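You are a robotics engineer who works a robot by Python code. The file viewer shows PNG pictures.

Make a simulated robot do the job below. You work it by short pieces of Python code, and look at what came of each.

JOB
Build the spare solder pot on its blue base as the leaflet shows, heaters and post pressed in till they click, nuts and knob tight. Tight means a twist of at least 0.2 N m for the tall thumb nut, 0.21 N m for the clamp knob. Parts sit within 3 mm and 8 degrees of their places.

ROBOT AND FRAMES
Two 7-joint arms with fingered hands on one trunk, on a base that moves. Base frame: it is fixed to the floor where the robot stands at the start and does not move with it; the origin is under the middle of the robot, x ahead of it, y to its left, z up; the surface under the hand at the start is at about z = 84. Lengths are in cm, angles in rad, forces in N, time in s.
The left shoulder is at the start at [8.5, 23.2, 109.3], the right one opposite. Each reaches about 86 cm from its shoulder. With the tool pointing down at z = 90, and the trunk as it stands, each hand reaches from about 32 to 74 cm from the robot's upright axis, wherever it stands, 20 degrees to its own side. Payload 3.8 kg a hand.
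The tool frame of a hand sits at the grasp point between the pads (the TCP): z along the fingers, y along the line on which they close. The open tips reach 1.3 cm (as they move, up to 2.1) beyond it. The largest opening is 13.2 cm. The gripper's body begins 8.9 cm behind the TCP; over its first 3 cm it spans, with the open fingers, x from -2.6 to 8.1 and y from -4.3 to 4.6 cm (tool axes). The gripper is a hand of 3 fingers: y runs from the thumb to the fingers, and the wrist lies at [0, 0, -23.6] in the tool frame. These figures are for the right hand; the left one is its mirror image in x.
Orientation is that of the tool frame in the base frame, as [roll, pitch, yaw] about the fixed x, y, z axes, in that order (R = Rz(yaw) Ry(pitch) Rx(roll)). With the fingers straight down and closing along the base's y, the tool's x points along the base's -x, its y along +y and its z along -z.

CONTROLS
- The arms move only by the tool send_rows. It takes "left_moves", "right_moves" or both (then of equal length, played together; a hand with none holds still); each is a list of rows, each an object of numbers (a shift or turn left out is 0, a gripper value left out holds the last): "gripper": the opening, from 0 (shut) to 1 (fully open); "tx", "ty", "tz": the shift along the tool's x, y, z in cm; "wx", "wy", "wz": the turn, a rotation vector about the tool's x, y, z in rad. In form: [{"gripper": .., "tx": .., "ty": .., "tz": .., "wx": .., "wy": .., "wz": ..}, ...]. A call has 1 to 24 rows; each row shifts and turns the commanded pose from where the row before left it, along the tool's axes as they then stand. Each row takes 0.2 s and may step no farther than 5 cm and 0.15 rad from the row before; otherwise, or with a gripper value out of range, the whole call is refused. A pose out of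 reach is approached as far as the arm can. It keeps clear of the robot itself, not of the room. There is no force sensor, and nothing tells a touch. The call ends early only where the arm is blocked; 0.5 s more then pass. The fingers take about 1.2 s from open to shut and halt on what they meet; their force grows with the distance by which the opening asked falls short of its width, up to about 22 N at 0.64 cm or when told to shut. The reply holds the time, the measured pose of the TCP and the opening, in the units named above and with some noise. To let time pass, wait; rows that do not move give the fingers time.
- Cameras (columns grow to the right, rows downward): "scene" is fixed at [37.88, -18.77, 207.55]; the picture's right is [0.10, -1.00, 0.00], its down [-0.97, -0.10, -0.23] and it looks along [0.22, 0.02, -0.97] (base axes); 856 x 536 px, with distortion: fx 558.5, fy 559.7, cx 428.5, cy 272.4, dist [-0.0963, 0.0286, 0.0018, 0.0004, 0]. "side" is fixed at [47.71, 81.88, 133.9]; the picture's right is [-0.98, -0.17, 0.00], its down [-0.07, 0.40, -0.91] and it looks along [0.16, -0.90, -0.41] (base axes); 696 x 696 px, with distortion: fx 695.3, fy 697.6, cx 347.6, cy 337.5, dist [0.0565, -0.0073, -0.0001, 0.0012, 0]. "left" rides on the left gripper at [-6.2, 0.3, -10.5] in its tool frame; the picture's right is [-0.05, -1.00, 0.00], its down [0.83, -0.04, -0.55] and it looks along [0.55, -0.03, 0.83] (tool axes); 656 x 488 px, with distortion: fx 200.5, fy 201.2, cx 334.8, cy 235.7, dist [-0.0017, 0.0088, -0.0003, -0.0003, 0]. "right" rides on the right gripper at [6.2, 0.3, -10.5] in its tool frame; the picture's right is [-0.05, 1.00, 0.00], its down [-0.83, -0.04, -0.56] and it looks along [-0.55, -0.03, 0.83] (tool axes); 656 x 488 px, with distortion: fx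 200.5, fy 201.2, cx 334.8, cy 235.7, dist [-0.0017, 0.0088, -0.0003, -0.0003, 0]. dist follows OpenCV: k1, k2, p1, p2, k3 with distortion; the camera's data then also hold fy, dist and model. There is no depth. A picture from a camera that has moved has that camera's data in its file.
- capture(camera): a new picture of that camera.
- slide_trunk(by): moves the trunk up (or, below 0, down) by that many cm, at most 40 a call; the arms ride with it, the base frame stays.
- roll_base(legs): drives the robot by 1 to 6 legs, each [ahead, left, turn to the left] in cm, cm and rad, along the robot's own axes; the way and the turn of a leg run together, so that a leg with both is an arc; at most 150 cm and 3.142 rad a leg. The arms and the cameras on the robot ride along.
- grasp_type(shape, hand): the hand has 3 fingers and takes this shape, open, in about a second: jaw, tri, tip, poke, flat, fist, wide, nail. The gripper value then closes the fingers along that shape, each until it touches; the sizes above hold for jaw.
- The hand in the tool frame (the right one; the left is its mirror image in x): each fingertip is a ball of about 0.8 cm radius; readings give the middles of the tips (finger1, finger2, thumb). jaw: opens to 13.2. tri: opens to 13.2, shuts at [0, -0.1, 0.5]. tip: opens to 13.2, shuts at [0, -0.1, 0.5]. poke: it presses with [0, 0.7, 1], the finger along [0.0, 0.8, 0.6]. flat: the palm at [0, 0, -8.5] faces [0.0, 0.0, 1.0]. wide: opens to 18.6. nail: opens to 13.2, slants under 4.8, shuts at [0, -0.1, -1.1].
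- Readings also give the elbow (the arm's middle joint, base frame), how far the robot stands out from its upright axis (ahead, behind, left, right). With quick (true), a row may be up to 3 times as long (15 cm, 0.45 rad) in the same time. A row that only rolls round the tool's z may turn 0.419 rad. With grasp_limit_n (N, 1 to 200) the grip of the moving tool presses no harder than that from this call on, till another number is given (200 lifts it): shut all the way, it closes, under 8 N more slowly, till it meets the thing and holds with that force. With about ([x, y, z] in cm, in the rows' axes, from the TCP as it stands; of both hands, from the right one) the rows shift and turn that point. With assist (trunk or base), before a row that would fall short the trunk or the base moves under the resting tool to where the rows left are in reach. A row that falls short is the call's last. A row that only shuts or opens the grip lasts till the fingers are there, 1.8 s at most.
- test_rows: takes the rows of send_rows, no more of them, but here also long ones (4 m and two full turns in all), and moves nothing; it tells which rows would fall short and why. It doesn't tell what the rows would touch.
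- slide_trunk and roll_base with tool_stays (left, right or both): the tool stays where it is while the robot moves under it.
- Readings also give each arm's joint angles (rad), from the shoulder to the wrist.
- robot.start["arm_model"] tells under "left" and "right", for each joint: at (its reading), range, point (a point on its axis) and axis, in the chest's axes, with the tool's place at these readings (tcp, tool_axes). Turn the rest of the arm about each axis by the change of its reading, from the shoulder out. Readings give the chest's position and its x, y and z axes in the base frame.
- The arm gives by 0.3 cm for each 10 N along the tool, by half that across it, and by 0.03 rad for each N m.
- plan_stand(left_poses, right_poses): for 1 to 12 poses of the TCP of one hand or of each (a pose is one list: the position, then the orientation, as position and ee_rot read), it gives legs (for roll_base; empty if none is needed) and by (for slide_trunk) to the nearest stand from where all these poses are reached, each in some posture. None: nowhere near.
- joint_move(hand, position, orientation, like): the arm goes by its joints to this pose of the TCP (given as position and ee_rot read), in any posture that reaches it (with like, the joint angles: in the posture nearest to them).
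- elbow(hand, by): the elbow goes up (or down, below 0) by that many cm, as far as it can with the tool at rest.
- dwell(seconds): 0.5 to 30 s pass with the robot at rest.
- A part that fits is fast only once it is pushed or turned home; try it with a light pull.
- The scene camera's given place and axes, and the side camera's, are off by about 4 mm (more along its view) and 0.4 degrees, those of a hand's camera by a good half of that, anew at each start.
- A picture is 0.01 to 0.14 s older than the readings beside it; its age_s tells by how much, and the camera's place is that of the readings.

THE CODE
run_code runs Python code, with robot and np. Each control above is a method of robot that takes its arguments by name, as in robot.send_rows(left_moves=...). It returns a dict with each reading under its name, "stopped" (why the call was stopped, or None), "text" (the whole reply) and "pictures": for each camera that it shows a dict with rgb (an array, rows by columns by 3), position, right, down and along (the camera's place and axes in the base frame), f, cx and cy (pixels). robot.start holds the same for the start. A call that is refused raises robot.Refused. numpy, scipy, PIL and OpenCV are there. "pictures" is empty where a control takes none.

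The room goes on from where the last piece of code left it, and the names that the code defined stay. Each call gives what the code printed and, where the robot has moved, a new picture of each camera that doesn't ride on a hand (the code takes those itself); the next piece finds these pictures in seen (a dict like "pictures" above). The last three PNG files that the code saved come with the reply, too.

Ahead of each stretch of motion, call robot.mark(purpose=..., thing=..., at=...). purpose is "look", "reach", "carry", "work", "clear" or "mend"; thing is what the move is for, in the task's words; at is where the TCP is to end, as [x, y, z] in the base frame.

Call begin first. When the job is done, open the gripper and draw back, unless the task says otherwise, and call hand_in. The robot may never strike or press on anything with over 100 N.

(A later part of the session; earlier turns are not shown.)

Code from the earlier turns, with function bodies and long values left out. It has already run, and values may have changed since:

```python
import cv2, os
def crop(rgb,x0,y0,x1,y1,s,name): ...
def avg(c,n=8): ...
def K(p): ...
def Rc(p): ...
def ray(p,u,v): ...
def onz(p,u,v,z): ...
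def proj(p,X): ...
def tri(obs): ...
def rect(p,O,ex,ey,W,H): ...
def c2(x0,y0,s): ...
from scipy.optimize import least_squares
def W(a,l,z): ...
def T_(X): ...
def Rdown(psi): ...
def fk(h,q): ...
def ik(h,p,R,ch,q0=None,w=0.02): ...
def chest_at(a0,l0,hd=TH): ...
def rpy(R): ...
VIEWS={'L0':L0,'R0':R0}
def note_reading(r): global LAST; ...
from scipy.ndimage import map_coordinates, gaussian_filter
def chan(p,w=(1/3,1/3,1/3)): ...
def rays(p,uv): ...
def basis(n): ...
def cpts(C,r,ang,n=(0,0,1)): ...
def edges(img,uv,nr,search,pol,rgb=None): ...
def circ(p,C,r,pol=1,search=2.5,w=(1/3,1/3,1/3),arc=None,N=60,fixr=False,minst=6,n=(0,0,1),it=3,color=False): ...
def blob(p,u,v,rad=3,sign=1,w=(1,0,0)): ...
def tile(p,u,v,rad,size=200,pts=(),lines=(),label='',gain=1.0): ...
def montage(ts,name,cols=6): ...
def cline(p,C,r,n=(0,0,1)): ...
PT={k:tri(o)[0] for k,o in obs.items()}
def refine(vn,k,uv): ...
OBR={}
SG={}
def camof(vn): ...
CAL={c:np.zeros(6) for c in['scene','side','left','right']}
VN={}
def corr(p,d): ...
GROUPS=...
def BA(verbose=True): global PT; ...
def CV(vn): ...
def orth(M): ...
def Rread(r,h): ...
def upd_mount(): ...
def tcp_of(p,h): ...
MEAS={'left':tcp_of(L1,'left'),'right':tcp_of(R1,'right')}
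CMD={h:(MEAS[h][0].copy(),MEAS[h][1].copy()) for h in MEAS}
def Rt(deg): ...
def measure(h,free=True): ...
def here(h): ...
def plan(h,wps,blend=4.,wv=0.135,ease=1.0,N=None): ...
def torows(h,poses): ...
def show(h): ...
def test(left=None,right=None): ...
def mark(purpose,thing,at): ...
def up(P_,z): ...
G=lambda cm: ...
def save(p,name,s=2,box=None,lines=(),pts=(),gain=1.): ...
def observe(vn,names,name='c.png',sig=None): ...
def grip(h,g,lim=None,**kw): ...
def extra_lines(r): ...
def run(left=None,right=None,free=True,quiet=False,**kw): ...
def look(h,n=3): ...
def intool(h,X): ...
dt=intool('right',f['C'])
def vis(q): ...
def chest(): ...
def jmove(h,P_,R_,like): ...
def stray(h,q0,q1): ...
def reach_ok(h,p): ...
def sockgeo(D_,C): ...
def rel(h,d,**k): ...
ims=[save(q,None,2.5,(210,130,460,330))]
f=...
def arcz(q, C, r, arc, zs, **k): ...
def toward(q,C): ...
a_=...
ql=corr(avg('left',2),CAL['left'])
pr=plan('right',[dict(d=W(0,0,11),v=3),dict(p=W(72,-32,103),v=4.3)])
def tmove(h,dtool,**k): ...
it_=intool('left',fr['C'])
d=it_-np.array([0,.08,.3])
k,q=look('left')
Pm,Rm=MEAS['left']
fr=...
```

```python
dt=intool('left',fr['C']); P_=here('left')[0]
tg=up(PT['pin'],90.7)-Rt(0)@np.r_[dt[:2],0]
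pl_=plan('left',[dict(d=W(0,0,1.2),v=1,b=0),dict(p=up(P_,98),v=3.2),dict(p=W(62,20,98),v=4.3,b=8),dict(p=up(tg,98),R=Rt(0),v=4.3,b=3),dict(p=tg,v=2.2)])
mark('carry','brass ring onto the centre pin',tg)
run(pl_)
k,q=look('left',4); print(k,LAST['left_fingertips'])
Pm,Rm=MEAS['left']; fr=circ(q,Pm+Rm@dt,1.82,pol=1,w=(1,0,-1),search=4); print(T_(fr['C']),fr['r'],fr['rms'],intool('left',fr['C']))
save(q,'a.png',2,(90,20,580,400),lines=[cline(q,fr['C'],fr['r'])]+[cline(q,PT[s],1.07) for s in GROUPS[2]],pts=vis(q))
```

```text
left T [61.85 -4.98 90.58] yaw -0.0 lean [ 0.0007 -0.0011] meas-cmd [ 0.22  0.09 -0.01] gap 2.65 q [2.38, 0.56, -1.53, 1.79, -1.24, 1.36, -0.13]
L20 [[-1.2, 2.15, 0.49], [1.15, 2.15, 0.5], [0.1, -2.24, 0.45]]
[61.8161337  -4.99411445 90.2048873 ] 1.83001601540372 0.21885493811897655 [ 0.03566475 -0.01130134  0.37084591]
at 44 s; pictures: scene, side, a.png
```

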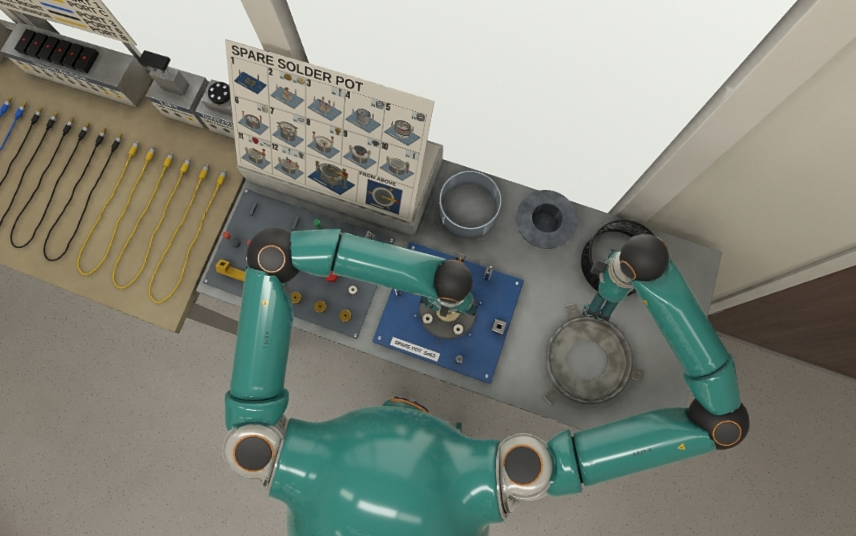

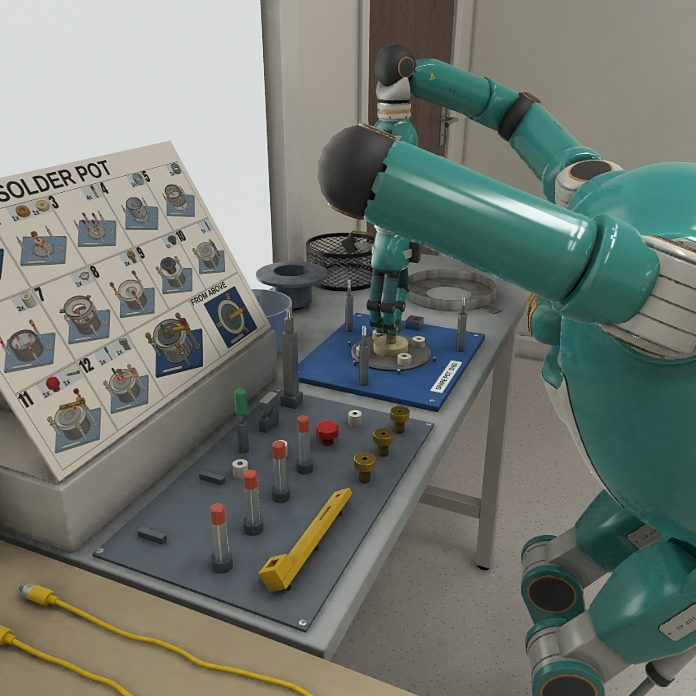

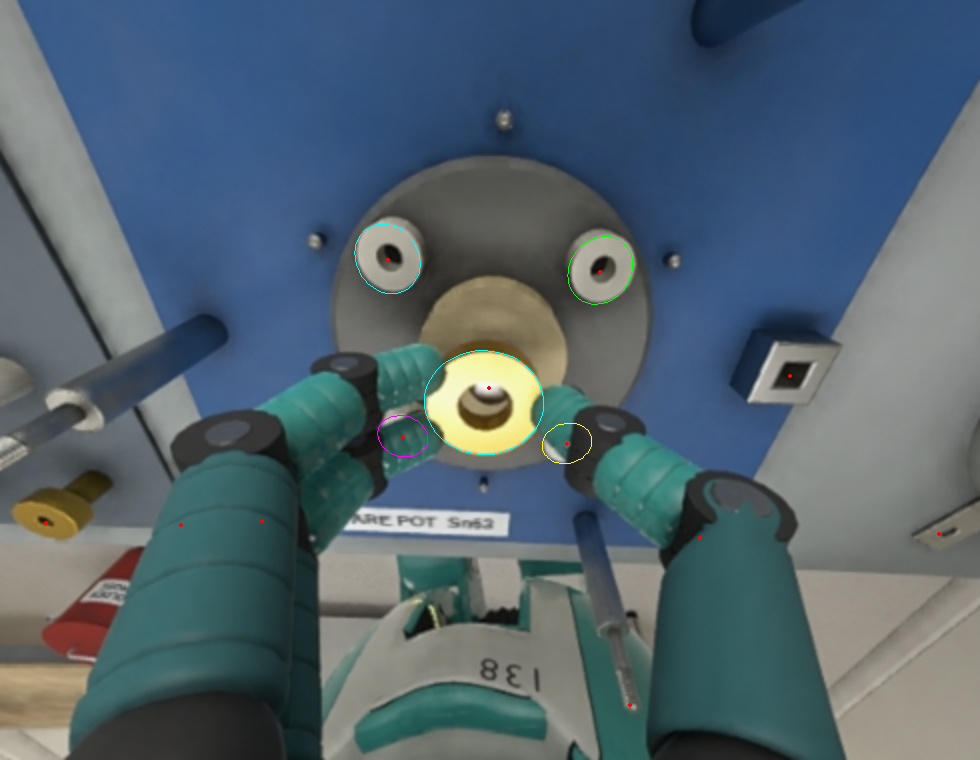

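```python
def localize(vn,names=None,sp=.07,sr=.001):
    names=names or [k for v,k in OBR if v==vn]; p=VIEWS[vn]; c=CAL[camof(vn)]
    uv=np.array([OBR[vn,k] for k in names]); X=np.array([PT[k] for k in names]); sg=np.array([SG[vn,k] for k in names])[:,None]
    s=least_squares(lambda d:np.r_[((np.atleast_2d(proj(corr(p,c+d),X))-uv)/sg).ravel(),d/np.array([sp]*3+[sr]*3)],np.zeros(6),loss='soft_l1',f_scale=2)
    VN[vn]=s.x; print('loc',vn,np.round(s.x[:3],2),np.round(s.x[3:],4),'res',np.round(np.abs(s.fun[:-6].reshape(-1,2)*sg).max(),2)); return CV(vn)
ts=observe(k,['s_bl','s_br','n3'])+observe('L17',['ring','sp1'])+observe('L18',['ring'])
V=BA(); q=CV(k); print(V[k])
fr=circ(q,fr['C'],1.82,pol=1,w=(1,0,-1),search=3); off=PT['pin']-fr['C']; print(T_(fr['C']),fr['r'],T_(off))
fd=circ(q,up(PT['pin'],87.1),2.8,pol=1,w=(1,0,-1),search=3,arc=[(-1.8,1.3)]); print('disc',T_(fd['C']),fd['r'])
montage(ts,'a.png',8)
Dn=corr(avg('side',4),CAL['side'])
save(Dn,'b.png',8,(340,300,440,380),lines=[cline(Dn,up(PT['pin'],z),r_) for z,r_ in((87.1,2.8),(85.6,2.8),(85.35,6.45))])
```

```text
chi2/dof 0.44
scene [-0.15 -0.39 -0.36] [ 0.0019 -0.0077  0.0017] +- [0.19 0.28 0.17] [0.0022 0.0015 0.0009]
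side [ 0.08  0.06 -0.3 ] [-0.002  -0.0016 -0.0019] +- [0.14 0.17 0.14] [0.0011 0.0012 0.0014]
left [ 0.19 -0.07  0.18] [-0.0029 -0.0016 -0.0018] +- [0.06 0.1  0.13] [0.0013 0.001  0.0009]
right [ 0.18 -0.11 -0.23] [-0.005   0.0035 -0.0002] +- [0.05 0.1  0.12] [0.0013 0.001  0.001 ]
outliers [('D', 'b_fr', [-0.1, 1.0]), ('L0', 'sp3', [0.2, -2.6])]
[-2.78954418e-02  4.42636157e-02  3.56382193e-02 -3.71120445e-04
  4.93379865e-05 -6.30762579e-04]
[61.7112367 -4.9454192 90.2048873] 1.8287748861022166 [-0.065822   -0.21285919 -1.5486201 ]
disc [61.93801041 -5.1622118  87.1       ] 2.7396750439303417
at 44 s; pictures: a.png, b.png
```

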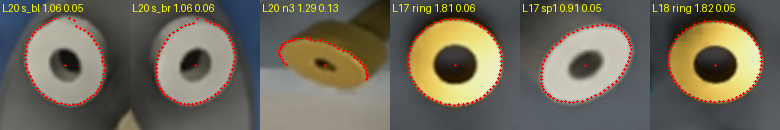

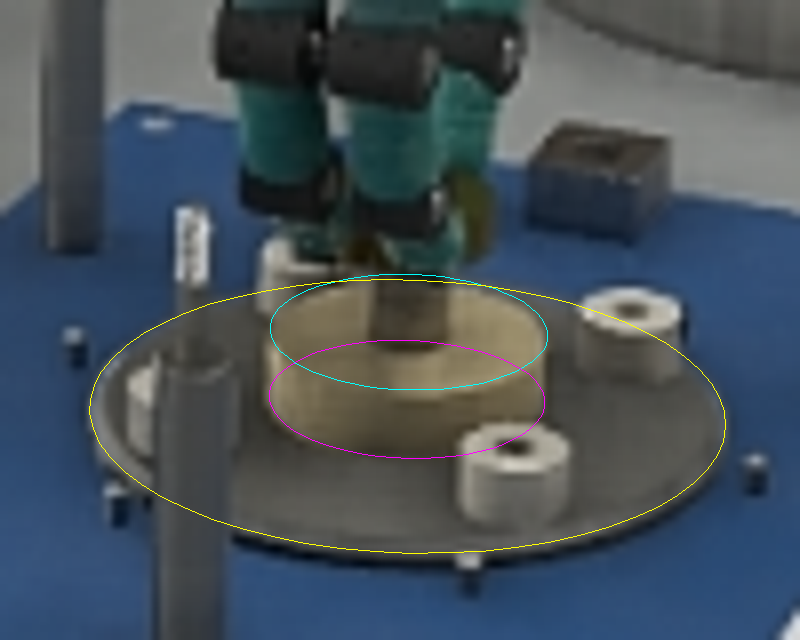

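```python
mark('carry','brass ring onto the centre pin',here('left')[0]+np.r_[off[:2],-2.15])
run(plan('left',[dict(d=np.r_[off[:2],-.25],v=.5,b=.1),dict(d=W(0,0,-1.9),v=.6)],ease=.5),free=False)
k,q=look('left'); Pm,Rm=MEAS['left']; fr=circ(q,Pm+Rm@dt,1.82,pol=1,w=(1,0,-1),search=4); print(k,T_(fr['C']),fr['r'],fr['rms'],intool('left',fr['C']))
save(q,'a.png',2.5,(210,130,460,330),lines=[cline(q,fr['C'],fr['r'])])
# heater geometry from the side view
def vline(q,X,z0,z1,r):
    d=np.array(q['position'])-X; n=np.array([-d[1],d[0],0]); n/=np.linalg.norm(n)
    return [proj(q,[up(X,z0)+s*r*n,up(X,z1)+s*r*n]) for s in(-1,1)]
Dq=CV('D')
L_=[]
for hk in ['h1','h2']:
    X=PT[hk]; L_+=[cline(Dq,up(X,z),r_) for z,r_ in((91.4,.65),(89.8,.65),(85.7,.95),(84.3,.95))]
save(Dq,'b.png',8,(195,455,275,585),lines=L_)
print([T_(PT[h_]) for h_ in GROUPS[5]])
```

```text
left T [61.64 -5.18 88.45] yaw -0.0 lean [0.0009 0.0005] meas-cmd [0.07 0.11 0.01] gap 2.65 q [2.35, 0.54, -1.55, 1.79, -1.28, 1.33, -0.12]
L21 [61.54769577 -5.15524894 88.08316555] 1.8371754868566061 0.2611018507156946 [0.08997281 0.01979969 0.37086052]
[array([59.98891508, 46.44770088, 91.46213362]), array([60.01047866, 40.44998611, 91.46302664]), array([60.05898856, 34.51311062, 91.46282084]), array([60.08574414, 28.49601122, 91.46437483])]
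at 45 s; pictures: scene, side, a.png, b.png
```

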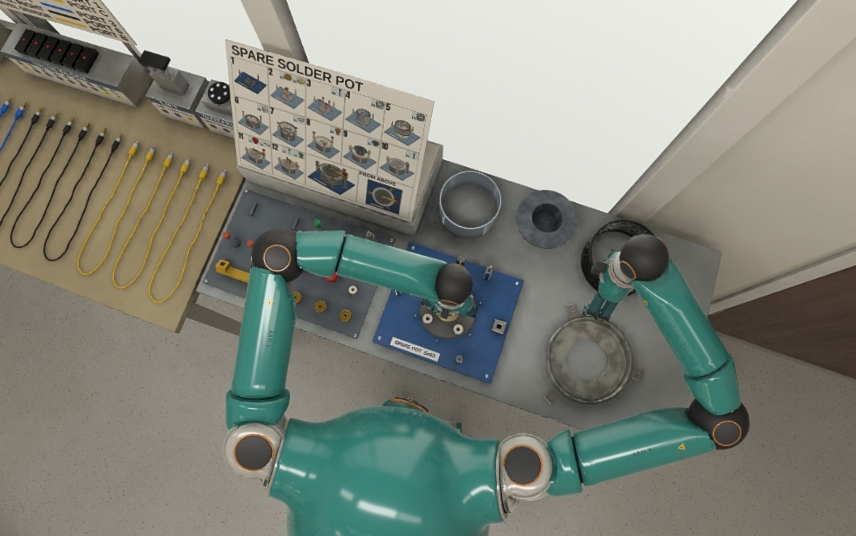

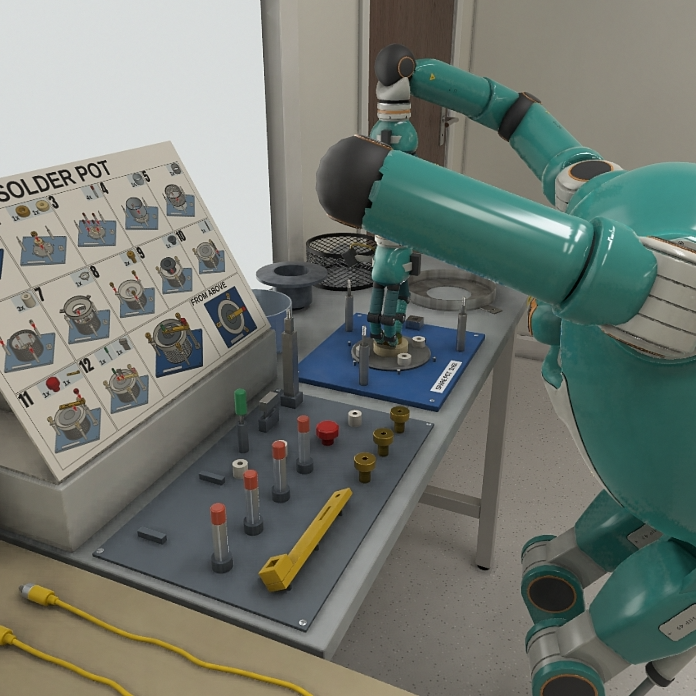

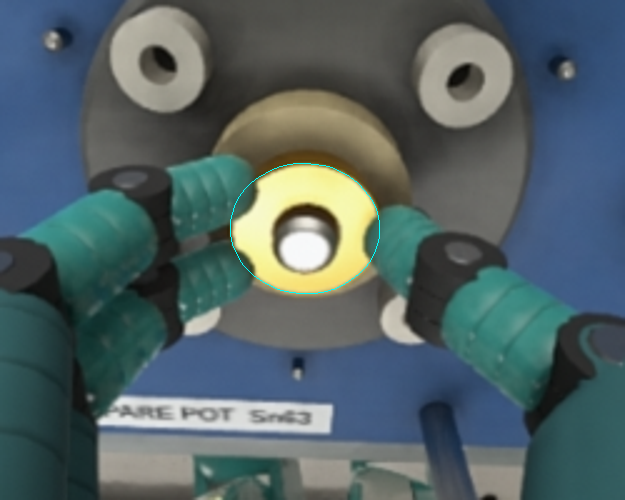

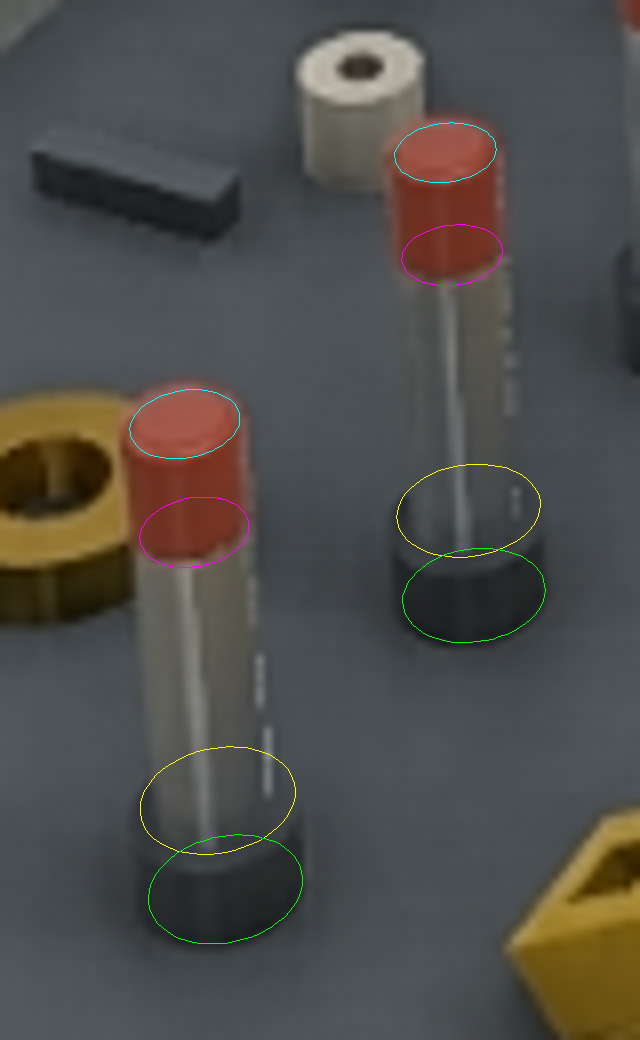

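```python
HY=45
mark('clear','brass ring',here('left')[0]+W(0,0,9))
grip('left',G(4.9))
tg=up(PT['h4'],94.3)
mark('reach','heater 1',tg)
run(plan('left',[dict(d=W(0,0,10.5),v=3.2),dict(p=up(tg,99),R=Rt(HY),v=4.3,g=G(3.4)),dict(p=tg,v=2)]))
k,q=look('left',4); print(k)
save(q,'a.png',2,(90,20,656,400),pts=vis(q))
Dl=avg('side',12)
montage([tile(Dl,u,v,r_,600,gain=1.25) for u,v,r_ in((74,412,36),(178,342,34),(62,388,24),(232,320,30))],'b.png',2)
```

```text
left gap 4.74 tips [[-1.29, 3.23, 0.52], [1.22, 3.27, 0.55], [-0.03, -3.34, 0.44]]
left T [60.03 28.4  94.27] yaw 45.0 lean [-0.005   0.0063] meas-cmd [ 0.17 -0.01 -0.04] gap 3.34 q [2.29, 1.5, -1.6, 2.04, -1.24, 1.5, -0.04]
L22
at 49 s; pictures: scene, side, a.png, b.png
```

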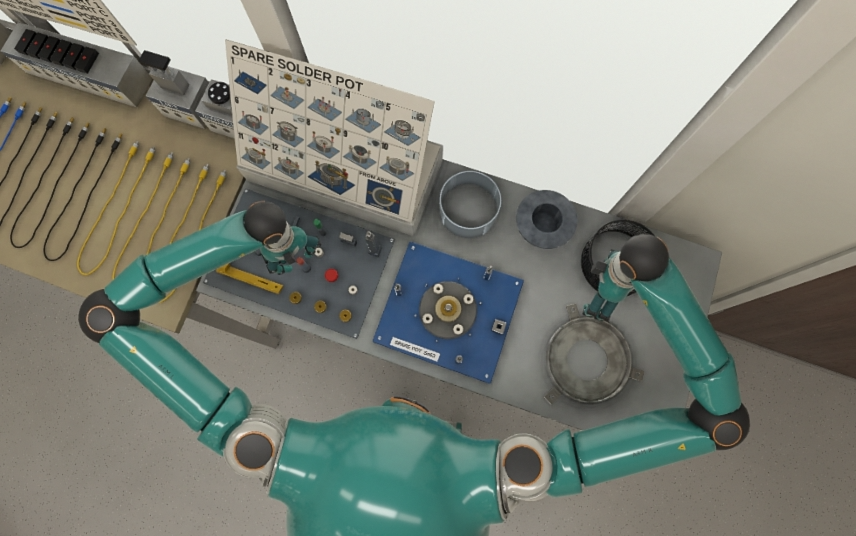

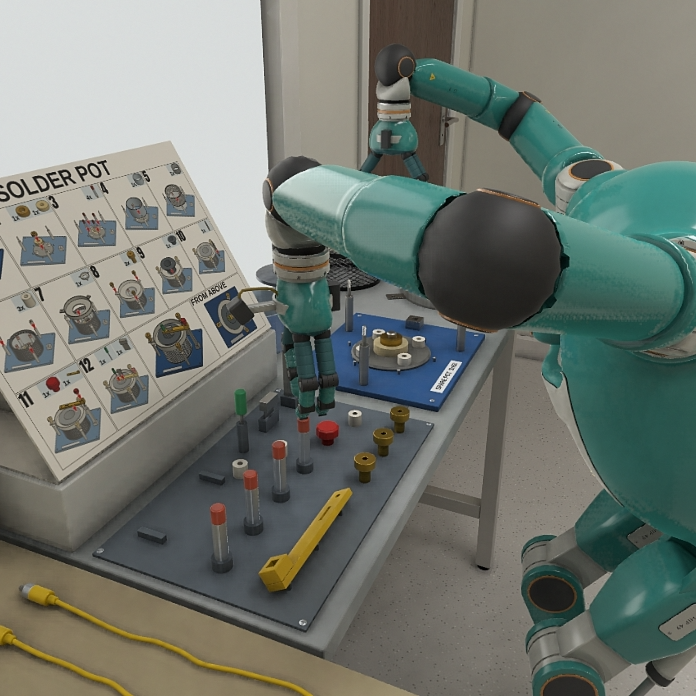

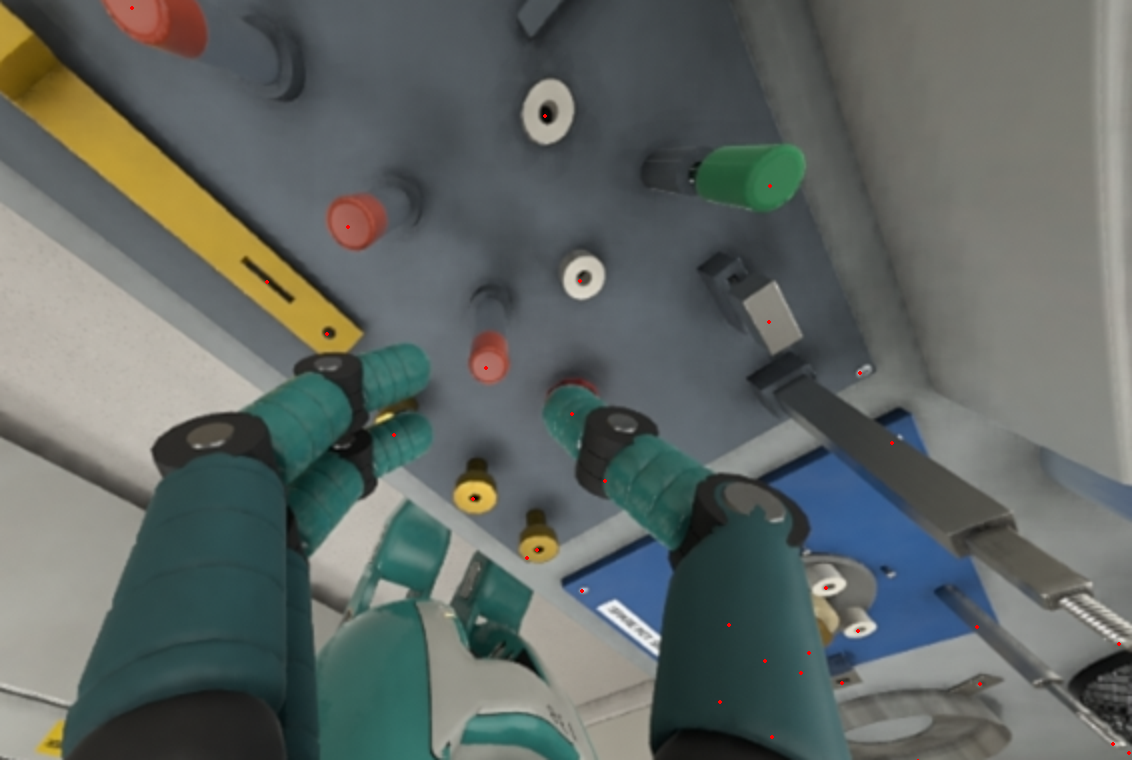

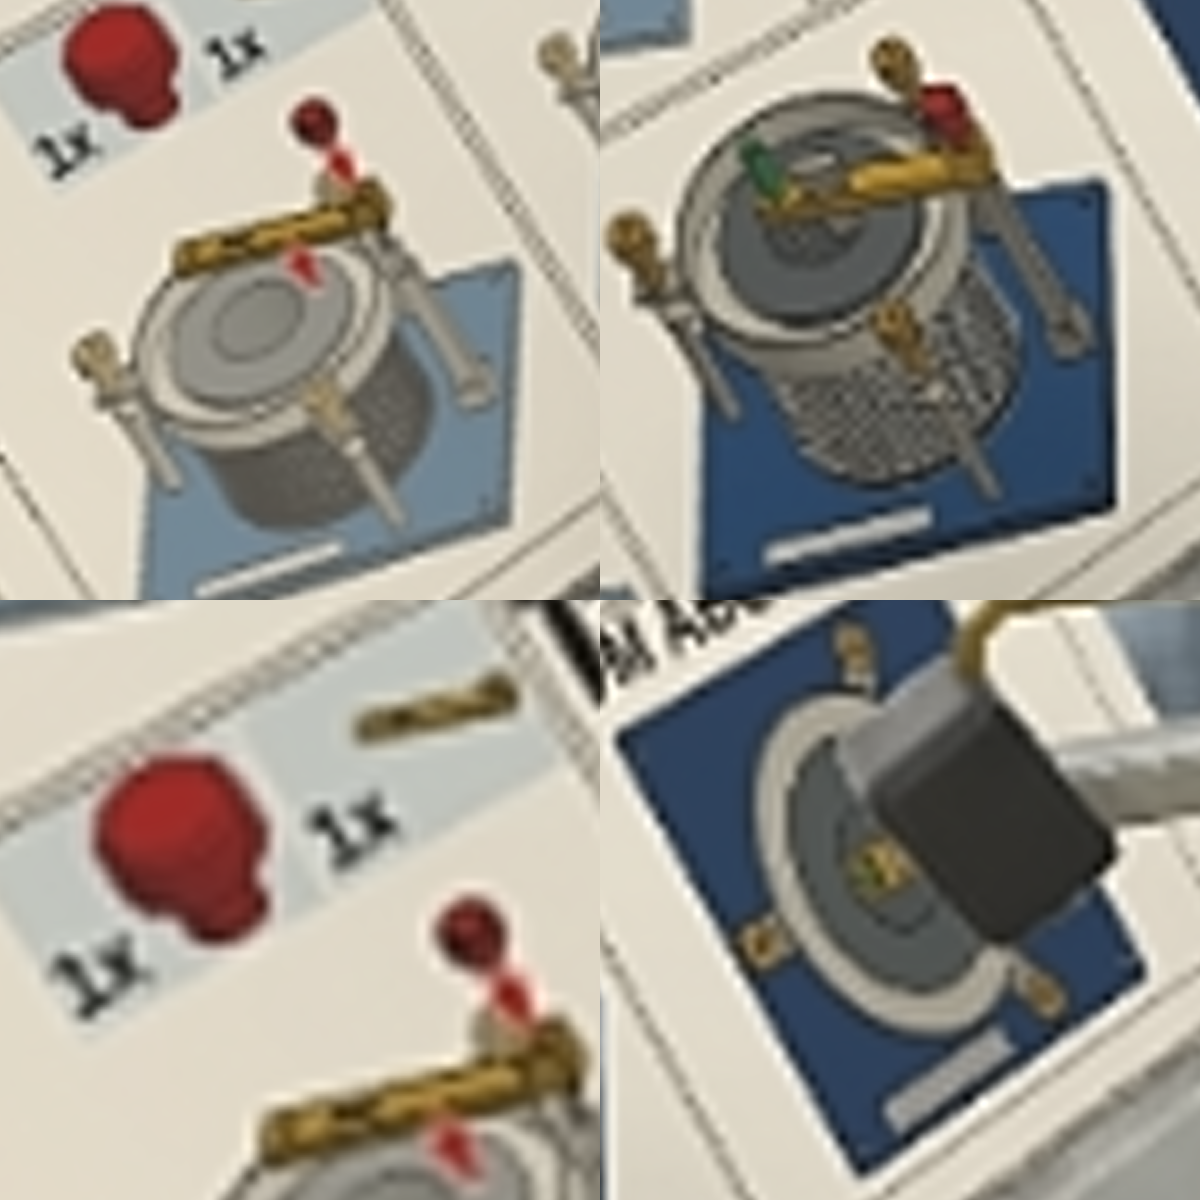

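```python
RED=(1,-.5,-.5)
def capfit(q,X,search=4,arcw=1.7):
    a_=toward(q,X)+np.pi
    return circ(q,X,0.66,pol=1,w=RED,search=search,arc=[(a_-arcw,a_+arcw)],fixr=False,N=50)
ts=observe(k,['sp1','sp2','n2','n3','b_fl']); q=localize(k)
for hk in('h3','h4'):
    f=capfit(q,up(PT[hk],91.35),search=6,arcw=2.0); print(hk,T_(f['C']),f['r'],f['rms'],intool('left',f['C'])); ts.append(tile(q,*f['uv'],22,130,pts=list(f['E'])))
    f2=circ(q,up(f['C'],91.46),0.55,pol=1,w=(0,.5,.5),search=2,minst=2); print('  flat',T_(f2['C']),f2['r'],f2['rms']); ts.append(tile(q,*f['uv'],22,130,pts=list(f2['E'])))
montage(ts,'a.png',9)
```

```text
loc L22 [-0.11  0.11  0.02] [-0.0007  0.0001 -0.0008] res 0.29
h3 [59.98767653 34.52030883 91.35      ] 0.7120419542965171 0.0785954198843429 [-4.29473388  4.33497291  2.96094152]
  flat [59.98125035 34.50095449 91.46      ] 0.5455930506640384 0.12056839612353623
h4 [60.02144626 28.44028938 91.35      ] 0.7201170351904741 0.11853146554844808 [-0.02069969  0.01074838  2.92232878]
  flat [60.01671291 28.46484881 91.46      ] 0.5371895780457955 0.07345530207803785
at 49 s; pictures: a.png
```

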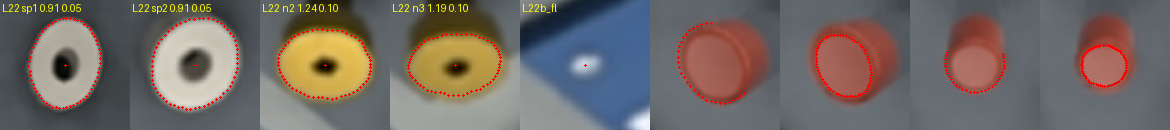

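```python
def tcpq(k): return tcp_of(corr(VIEWS[k],VN.get(k,np.zeros(6))),camof(k))
def itq(k,X): P_,R_=tcpq(k); return R_.T@(np.array(X)-P_)
def fromt(k,x): P_,R_=tcpq(k); return P_+R_@np.array(x,float)
def topfit(q,X,search=5):
    f=capfit(q,X-[0,0,.11],search=search,arcw=2.0)
    f2=circ(q,up(f['C'],X[2]),0.54,pol=1,w=(0,.5,.5),search=1.5,minst=2)
    return f,f2
f,f2=topfit(q,up(PT['h4'],91.46)); top=f2['C']; x=itq(k,top); print(x)
HT=np.array([0,.28,-.5])
tgt=top-Rt(HY)@HT; d=tgt-tcpq(k)[0]
mark('reach','heater 1',tgt)
run(plan('left',[dict(d=d,R=Rt(HY),v=1.2)],ease=.5),free=False)
k,q=look('left'); f,f2=topfit(q,top); print(k,T_(f2['C']),f2['r'],f2['rms'],itq(k,f2['C']))
ims=[save(q,None,4,(255,150,415,290),lines=[cline(q,f2['C'],.54)])]
if np.linalg.norm((itq(k,f2['C'])-HT)[:2])<.3 and f2['rms']<.3:
    grip('left',0,lim=16); r=note_reading(robot.send_rows(left_moves=[{},{}])); measure('left',False); print(r['left_fingertips']); show('left')
    k2,q2=look('left'); ims.append(save(q2,None,4,(255,150,415,290),lines=[cline(q2,fromt(k2,itq(k,f2['C'])),.54)]))
montage(ims,'a.png')
```

```text
[-0.14914578 -0.07584113  2.86263556]
left T [60.39 28.24 91.11] yaw 45.0 lean [-0.0014 -0.0031] meas-cmd [ 0.19 -0.04  0.16] gap 3.34 q [2.22, 1.49, -1.62, 2.05, -1.3, 1.43, -0.03]
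L23 [60.14003352 28.34301126 91.46      ] 0.5500481559967171 0.1902189475741241 [ 0.10370777  0.25035731 -0.34959525]
left gap 0.36 tips [[-1.23, 1.13, 0.53], [1.17, 0.71, 0.47], [0.0, -1.02, 0.41]]
[[-1.23, 1.13, 0.53], [1.17, 0.71, 0.47], [0.0, -1.02, 0.41]]
left T [60.38 28.25 91.09] yaw 44.9 lean [-0.0008 -0.003 ] meas-cmd [ 0.18 -0.03  0.14] gap 0.36 q [2.22, 1.49, -1.62, 2.05, -1.3, 1.43, -0.03]
at 53 s; pictures: scene, side, a.png
```

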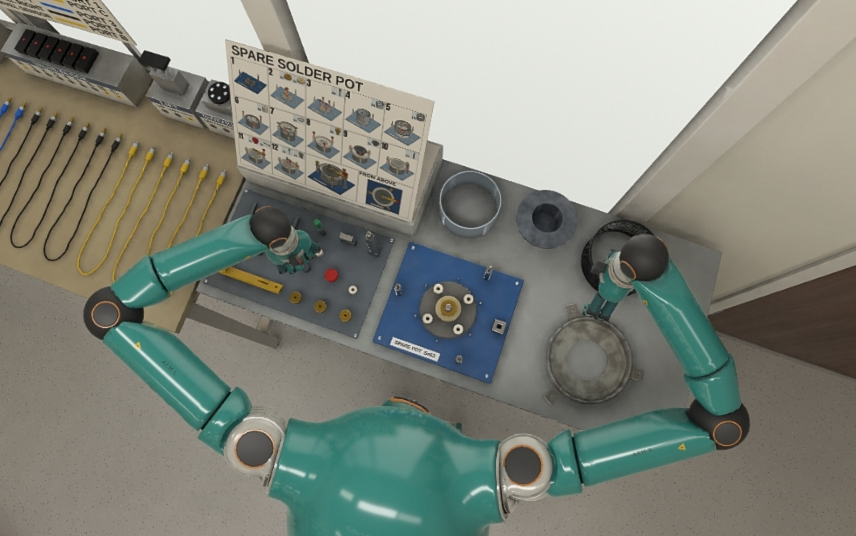

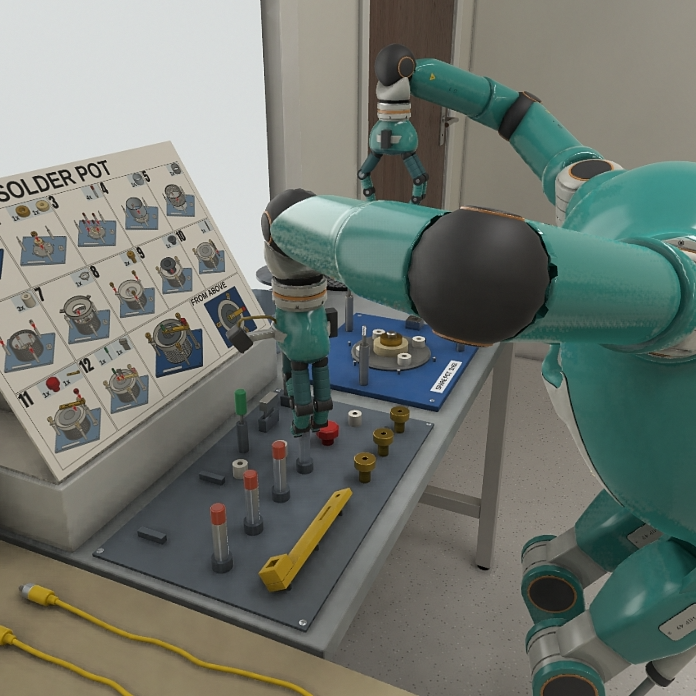

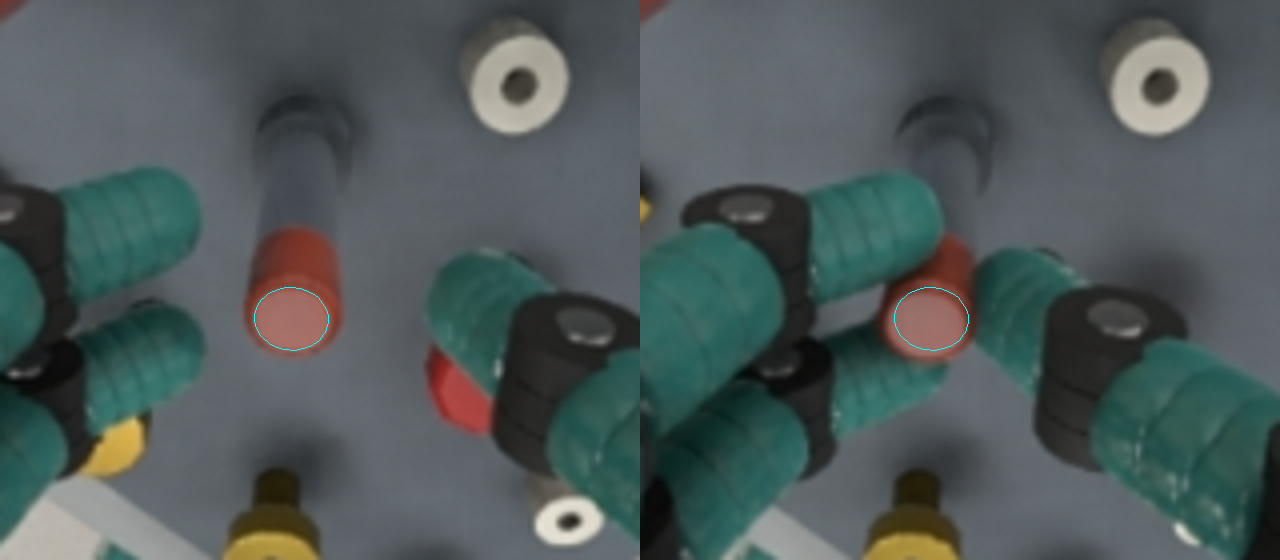

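```python
def carry_heater(sock,x0=(0.1,.3)):
    P_=here('left')[0]; tg=up(PT[sock],94.25)-Rt(HY)@np.r_[x0,0]
    mark('carry','heater to its socket',tg)
    return run(plan('left',[dict(d=W(0,0,1.8),v=.9,b=0),dict(p=up(P_,102.5),v=3.2),dict(p=up(tg,102.5),R=Rt(HY),v=4.3,b=3),dict(p=tg,v=2)]))
carry_heater('s_fr')
k,q=look('left',6); print(k,LAST['left_fingertips'])
Dn=corr(avg('side',6),CAL['side'])
save(q,'a.png',4,(215,90,455,300),lines=[cline(q,PT[s],1.07) for s in GROUPS[2]],gain=1.2)
save(Dn,'b.png',8,(345,290,440,375),gain=1.2)
```

```text
left T [58.44 -8.92 94.24] yaw 45.0 lean [ 0.0049 -0.0046] meas-cmd [ 0.21 -0.08 -0.05] gap 0.38 q [2.55, 0.5, -1.57, 1.79, -1.09, 1.3, 0.7]
L25 [[-1.23, 1.13, 0.53], [1.17, 0.71, 0.47], [0.01, -0.93, 0.42]]
at 57 s; pictures: scene, side, a.png, b.png
```

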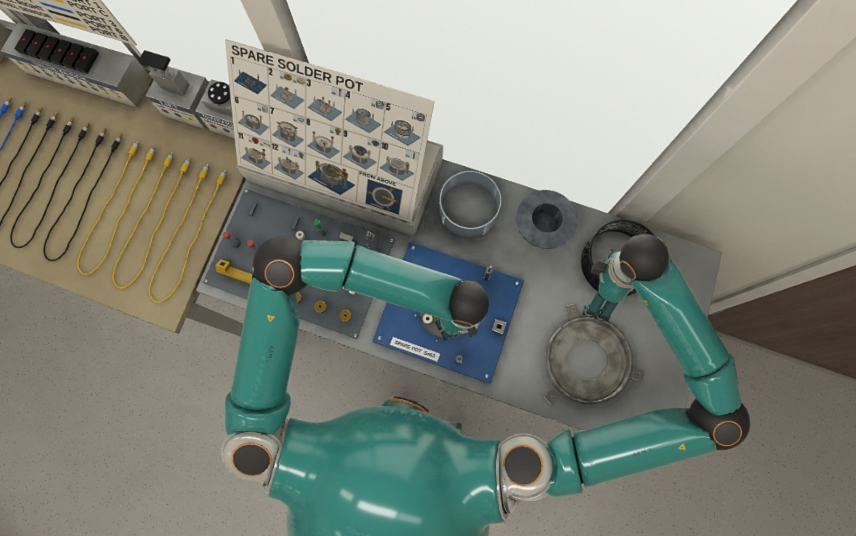

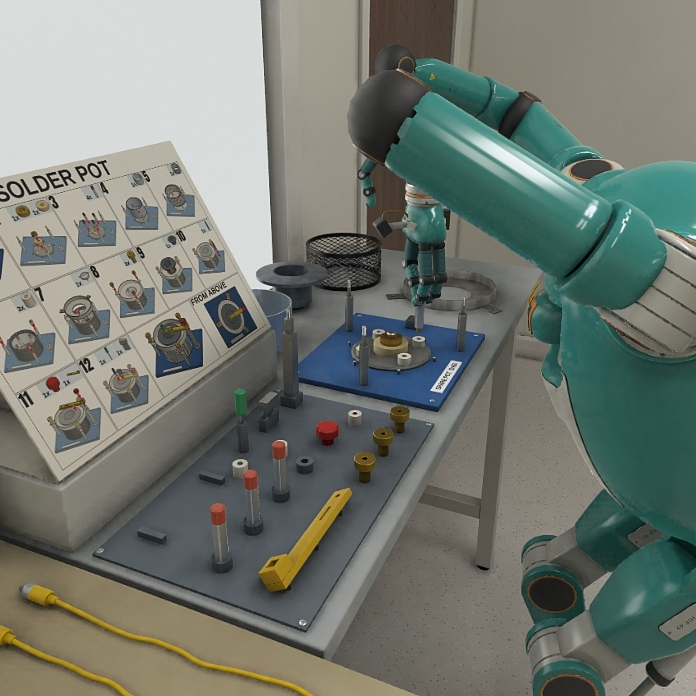

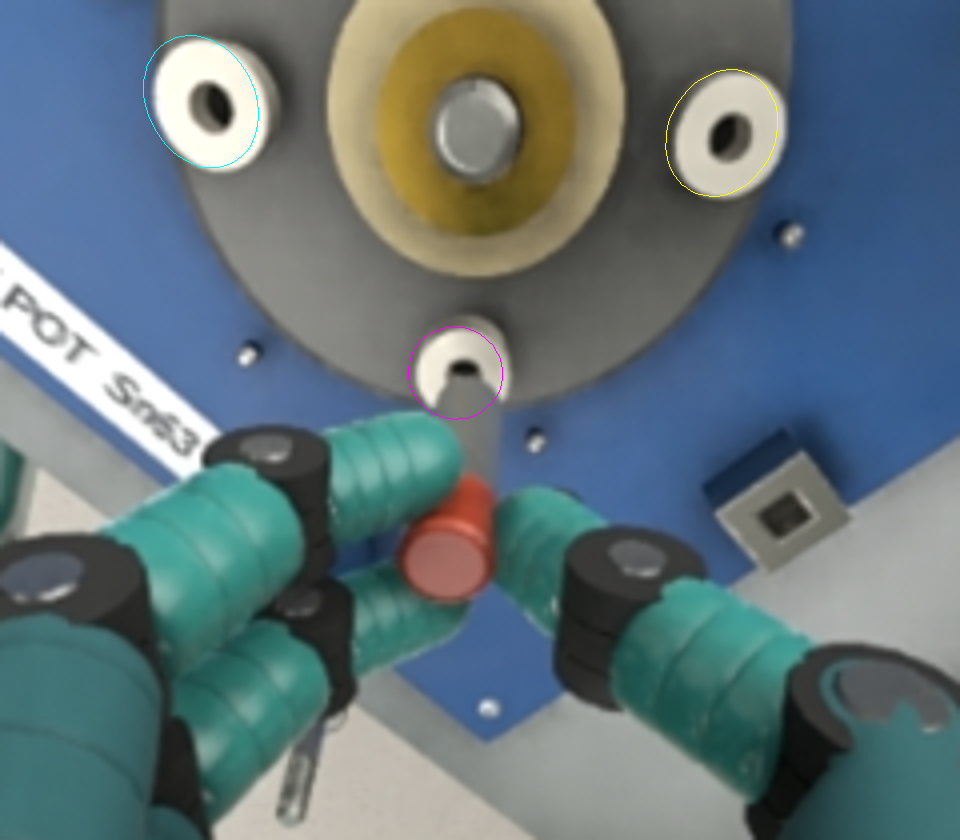

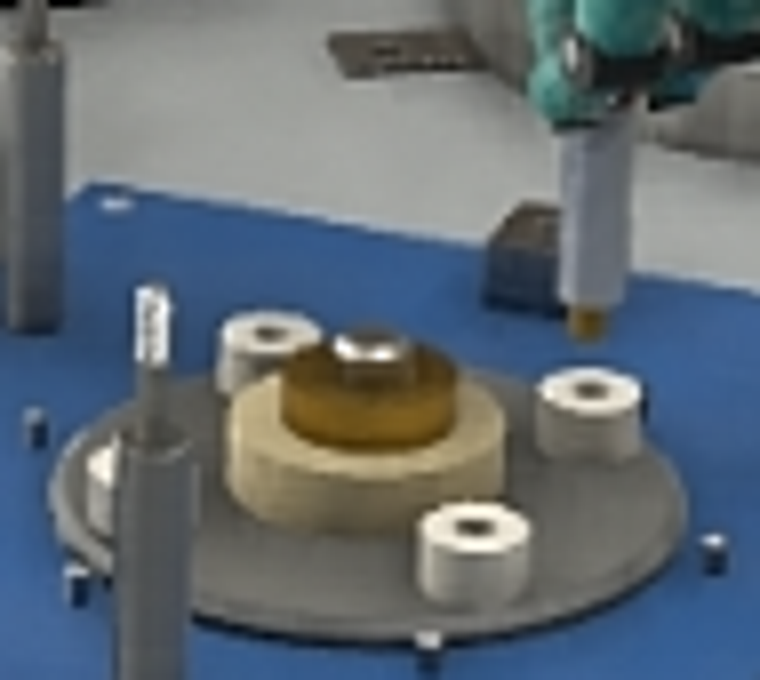

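```python
def tealmask(q,dil=2):
    a=np.asarray(q['rgb'],float); r_,g_,b_=a[...,0],a[...,1],a[...,2]
    m=((g_>r_*1.25+4)&(g_>b_*0.93)&(g_<b_*1.45)).astype(np.uint8)
    return cv2.dilate(m,np.ones((2*dil+1,2*dil+1),np.uint8))
def cedge(q,uv,nr,search,pol=0,w=None):
    rgb=np.asarray(q['rgb'],float); s=np.arange(-search-1,search+1.01,0.25); Pn=uv[:,None,:]+s[None,:,None]*nr[:,None,:]; tg=np.c_[-nr[:,1],nr[:,0]]
    if '_sp' not in q:
        from scipy.ndimage import spline_filter
        q['_sp']=[spline_filter(rgb[...,c],3) for c in range(3)]
    v=np.array([sum(map_coordinates(q['_sp'][c],[(Pn+k*tg[:,None,:])[...,1],(Pn+k*tg[:,None,:])[...,0]],order=3,prefilter=False,mode='nearest') for k in(-.6,0,.6))/3 for c in range(3)])
    dv=v[:,:,4:]-v[:,:,:-4]
    g=np.sqrt((dv**2).mean(0)) if w is None else (lambda t:t*pol if pol else abs(t))(np.tensordot(np.array(w,float),dv,1))
    s=s[2:-2]; i=np.clip((g*np.exp(-.5*(s/(search*1.2))**2)).argmax(1),1,g.shape[1]-2); j=np.arange(len(g))
    for _ in range(3): i=np.clip(i+(g[j,i+1]>g[j,i])*1-(g[j,i-1]>g[j,i])*1,1,g.shape[1]-2)
    a,b,c=g[j,i-1],g[j,i],g[j,i+1]; off=s[i]+np.clip(.125*(a-c)/np.where(abs(a-2*b+c)<1e-9,1e-9,a-2*b+c),-.25,.25)
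    return off,b*(abs(off)<search+.2)
def fitm(model,x0,sig,searches=(4,2.5,1.5,1.5),minst=6,px=0.35,xp=None):
    """model(x) -> list of (view, Nx3 points[, options])"""
    x=np.array(x0,float); xp=np.array(x0 if xp is None else xp,float); sig=np.array(sig,float)
    for se in searches:
        dat=[]
        for c in model(x):
            q,X=c[:2]; o=c[2] if len(c)>2 else {}; uv=proj(q,X); tg=np.gradient(uv,axis=0); tg/=np.linalg.norm(tg,axis=1)[:,None]+1e-9; nr=np.c_[tg[:,1],-tg[:,0]]
            off,st=cedge(q,uv,nr,min(se,o.get('search',99)),w=o.get('w')); E=uv+off[:,None]*nr; H,Wd=q['rgb'].shape[:2]
            if '_tm' not in q: q['_tm']=tealmask(q,1 if q['f']>400 else 2)
            iu=E.round().astype(int); ins=(iu[:,0]>2)&(iu[:,0]<Wd-3)&(iu[:,1]>2)&(iu[:,1]<H-3)
            ok=ins&(st>o.get('minst',minst))&(q['_tm'][iu[:,1].clip(0,H-1),iu[:,0].clip(0,Wd-1)]==0)
            sp=np.linalg.norm(np.diff(uv,axis=0),axis=1).mean(); dat.append((E,nr,ok,o.get('wt',1)*np.sqrt(min(1,sp/2.5))))
        def res(x,raw=False):
            r=[np.sum((proj(c[0],c[1])-E)*nr,1)[ok] for c,(E,nr,ok,wt) in zip(model(x),dat)]
            if raw: return r
            e=np.concatenate([np.sign(a)*np.sqrt(np.log1p((a/px)**2))*d[3] for a,d in zip(r,dat)])
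            return np.r_[e,(x-xp)/sig]
        s=least_squares(res,x,x_scale=sig); x=s.x
    sd=np.sqrt(np.diag(np.linalg.inv(s.jac.T@s.jac))); r=res(x,True)
    return dict(x=x,sd=sd,rms=[(len(a),round(float(np.median(abs(a))),2)) if len(a) else (0,0) for a in r],cur=model(x),dat=dat)
def drawfit(F,q,u,v,rad,size=500,gain=1.2):
    L=[proj(q,c[1]) for c in F['cur'] if c[0] is q]; Pp=[e for c,d in zip(F['cur'],F['dat']) if c[0] is q for e in d[0][d[2]]]
    return tile(q,u,v,rad,size,pts=Pp,lines=L,gain=gain)
def cyl(q,A,B,r,N=14):
    ax=(B-A)/np.linalg.norm(B-A); o=np.array(q['position'])-A; o=o-ax*(o@ax); D=np.linalg.norm(o); e=o/D; n=np.cross(ax,e); c=r/D; t=np.linspace(0,1,N)[:,None]
    return [A+(B-A)*t+r*(c*e+s*np.sqrt(1-c*c)*n) for s in(1,-1)]
def arc(q,C,ax,r,mid,half,N=16):
    ax=ax/np.linalg.norm(ax); o=np.array(q['position'])-C; e=o-ax*(o@ax); e/=np.linalg.norm(e); n=np.cross(ax,e); a=np.linspace(mid-half,mid+half,N)[:,None]
    return C+r*(np.cos(a)*e+np.sin(a)*n)
def shiftview(q,X,uv):
    # turn a fixed camera slightly so that X lands on uv
    e=(np.array(uv)-proj(q,X))/q['f']; return corr({k:v for k,v in q.items() if k[0]!='_'},np.array([0,0,0,e[1],-e[0],0]))
def sidefix(Dn,names):
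    es=[]
    for s in names:
        f=circ(Dn,PT[s],1.06,w=(1,0,0),search=1.5); es.append(f['uv']-proj(Dn,PT[s]))
    e=np.mean(es,0); print('side shift',np.round(es,2).tolist()); return shiftview(Dn,PT[names[0]],proj(Dn,PT[names[0]])+e)
def heater_model(q,Ds,side_from=2.6):
    def m(x):
        Tp=x[:3]; ax=np.r_[x[3:5],-1]; ax/=np.linalg.norm(ax); Lb,Lt,rb,rp=x[5:9]
        c=[(q,arc(q,Tp,ax,.54,0,3.1,36),dict(w=(0,.5,.5),minst=3,search=2)),(q,arc(q,Tp+.13*ax,ax,.72,np.pi,1.5,20),dict(w=RED)),(q,arc(q,Tp+Lb*ax,ax,rb,0,1.2,14),dict(wt=1.5))]
        c+=[(q,l,dict(minst=8)) for l in cyl(q,Tp+2.2*ax,Tp+(Lb-.2)*ax,rb,10)]
        if Ds is not None:
            c+=[(Ds,l) for l in cyl(Ds,Tp+side_from*ax,Tp+(Lb-.2)*ax,rb,10)]+[(Ds,l) for l in cyl(Ds,Tp+(Lb+.35)*ax,Tp+(Lt-.1)*ax,rp,4)]
            c+=[(Ds,arc(Ds,Tp+Lb*ax,ax,rb,0,.7,5)),(Ds,arc(Ds,Tp+Lt*ax,ax,rp,0,.6,3))]
        return c
    return m
ts=observe(k,['s_fl','s_br','s_fr','b_fr']); SG[k,'s_fr']=.3; q=localize(k)
Ds=sidefix(Dn,['s_fr','s_fl','s_br'])
T0=fromt(k,[.2,.3,-.4])
F=fitm(heater_model(q,Ds),np.r_[T0,0,0,5.95,6.9,.7,.38],[.3,.3,.15,.05,.05,.2,.3,.05,.05])
x=F['x']; print(np.round(x,3),np.round(F['sd'],3),F['rms'])
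def htip(x): ax=np.r_[x[3:5],-1]; return x[:3]+x[6]*ax/np.linalg.norm(ax)
print('tip-socket',T_(htip(x)-PT['s_fr']),'tilt',T_(np.r_[x[3:5],0]),'top in tool',itq(k,x[:3]))
print('hole',circ(q,PT['s_fl'],.43,pol=-1,w=(1,0,0))['r'])
montage([drawfit(F,q,*proj(q,x[:3]-[0,0,2.6]),42,600),drawfit(F,Ds,*proj(Ds,x[:3]-[0,0,5]),26,600)],'a.png')
```

```text
loc L25 [-0.16 -0.03 -0.03] [-0.0001 -0.0007  0.0004] res 0.24
side shift [[-0.07, 0.06], [0.01, -0.0], [-0.02, -0.01]]
[ 5.4309e+01 -2.2277e+01  9.4844e+01  2.1000e-02 -3.7000e-02  5.9870e+00
  7.4710e+00  6.9100e-01  3.9000e-01] [0.032 0.022 0.056 0.007 0.004 0.065 0.079 0.012 0.03 ] [(32, 0.29), (3, 0.16), (14, 0.17), (3, 0.17), (0, 0), (9, 0.3), (10, 0.21), (3, 0.16), (3, 0.43), (5, 0.07), (3, 0.09)]
tip-socket [ 0.17886476 -0.07514313  0.62985718] tilt [ 0.02888882 -0.03053986  0.        ] top in tool [ 0.03321099  0.33712656 -0.6010328 ]
hole 0.4134052179049415
at 57 s; pictures: a.png
```

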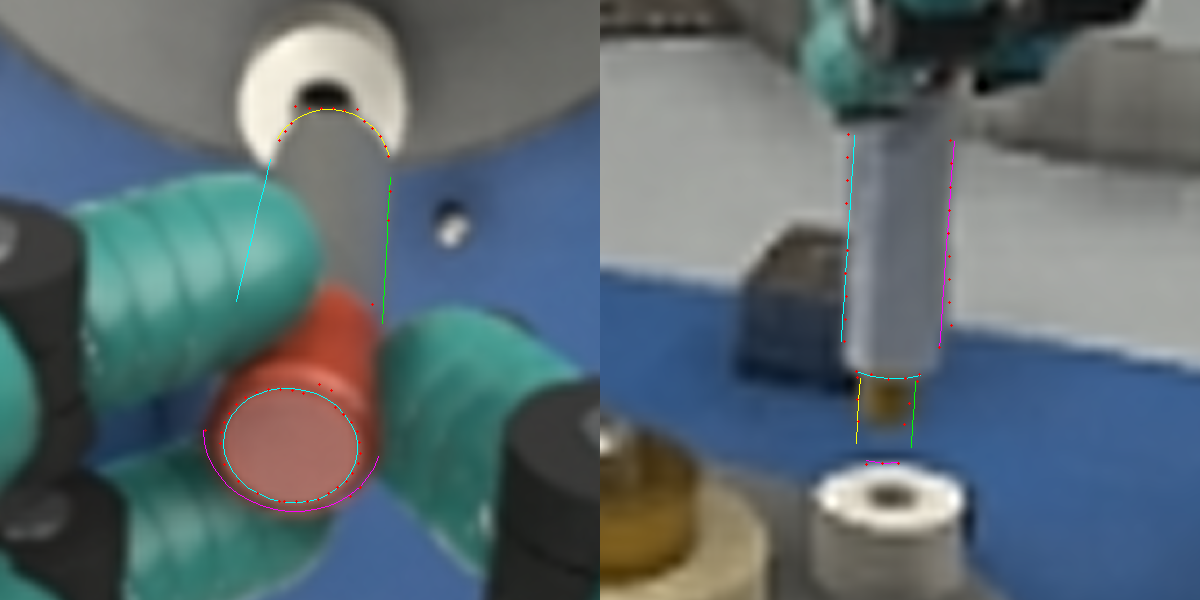

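```python
def heater_model(q,Ds,side_from=2.8):
    def m(x):
        Tp=x[:3]; ax=np.r_[x[3:5],-1]; ax/=np.linalg.norm(ax); Lb,Lt,rb,rp,rt=x[5:10]
        c=[(q,arc(q,Tp,ax,rt,0,3.1,36),dict(w=(0,.5,.5),minst=3,search=2)),(q,arc(q,Tp+.13*ax,ax,.72,np.pi,1.5,20),dict(w=RED)),(q,arc(q,Tp+Lb*ax,ax,rb,0,1.2,14),dict(wt=1.5))]
        c+=[(q,l,dict(minst=8)) for l in cyl(q,Tp+2.2*ax,Tp+(Lb-.2)*ax,rb,10)]
        if Ds is not None:
            c+=[(Ds,l,dict(search=1.5)) for l in cyl(Ds,Tp+side_from*ax,Tp+(Lb-.2)*ax,rb,10)]+[(Ds,l,dict(search=1.5,w=(.5,0,-.5),wt=2)) for l in cyl(Ds,Tp+(Lb+.35)*ax,Tp+(Lt-.15)*ax,rp,4)]
            c+=[(Ds,arc(Ds,Tp+Lb*ax,ax,rb,0,.7,5),dict(search=1.5)),(Ds,arc(Ds,Tp+Lt*ax,ax,rp,0,.6,3),dict(search=1.2,w=(.5,0,-.5)))]
        return c
    return m
F=fitm(heater_model(q,Ds),np.r_[x[:5],5.95,6.85,.7,.34,.55],[.3,.3,.15,.05,.05,.2,.1,.05,.05,.03],searches=(2,1.5,1.5))
x=F['x']; print(np.round(x,3),np.round(F['sd'],3),F['rms'])
print('tip-socket',T_(htip(x)-PT['s_fr']),'tilt',T_(np.r_[x[3:5],0]),'top in tool',itq(k,x[:3]))
montage([drawfit(F,q,*proj(q,x[:3]-[0,0,2.6]),42,600),drawfit(F,Ds,*proj(Ds,x[:3]-[0,0,5]),26,600)],'a.png')
```

```text
[ 5.4305e+01 -2.2274e+01  9.4834e+01  2.2000e-02 -3.6000e-02  5.9810e+00
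  6.8560e+00  6.8500e-01  3.9300e-01  5.5400e-01] [0.033 0.02  0.058 0.006 0.004 0.066 0.065 0.012 0.019 0.007] [(32, 0.16), (3, 0.27), (14, 0.15), (3, 0.56), (0, 0), (10, 0.28), (10, 0.15), (4, 0.09), (4, 0.06), (5, 0.06), (3, 0.05)]
tip-socket [ 0.16583227 -0.05108636  1.23488163] tilt [ 0.03019389 -0.03004562  0.        ] top in tool [ 0.03485137  0.34150776 -0.59135399]
at 57 s; pictures: a.png
```

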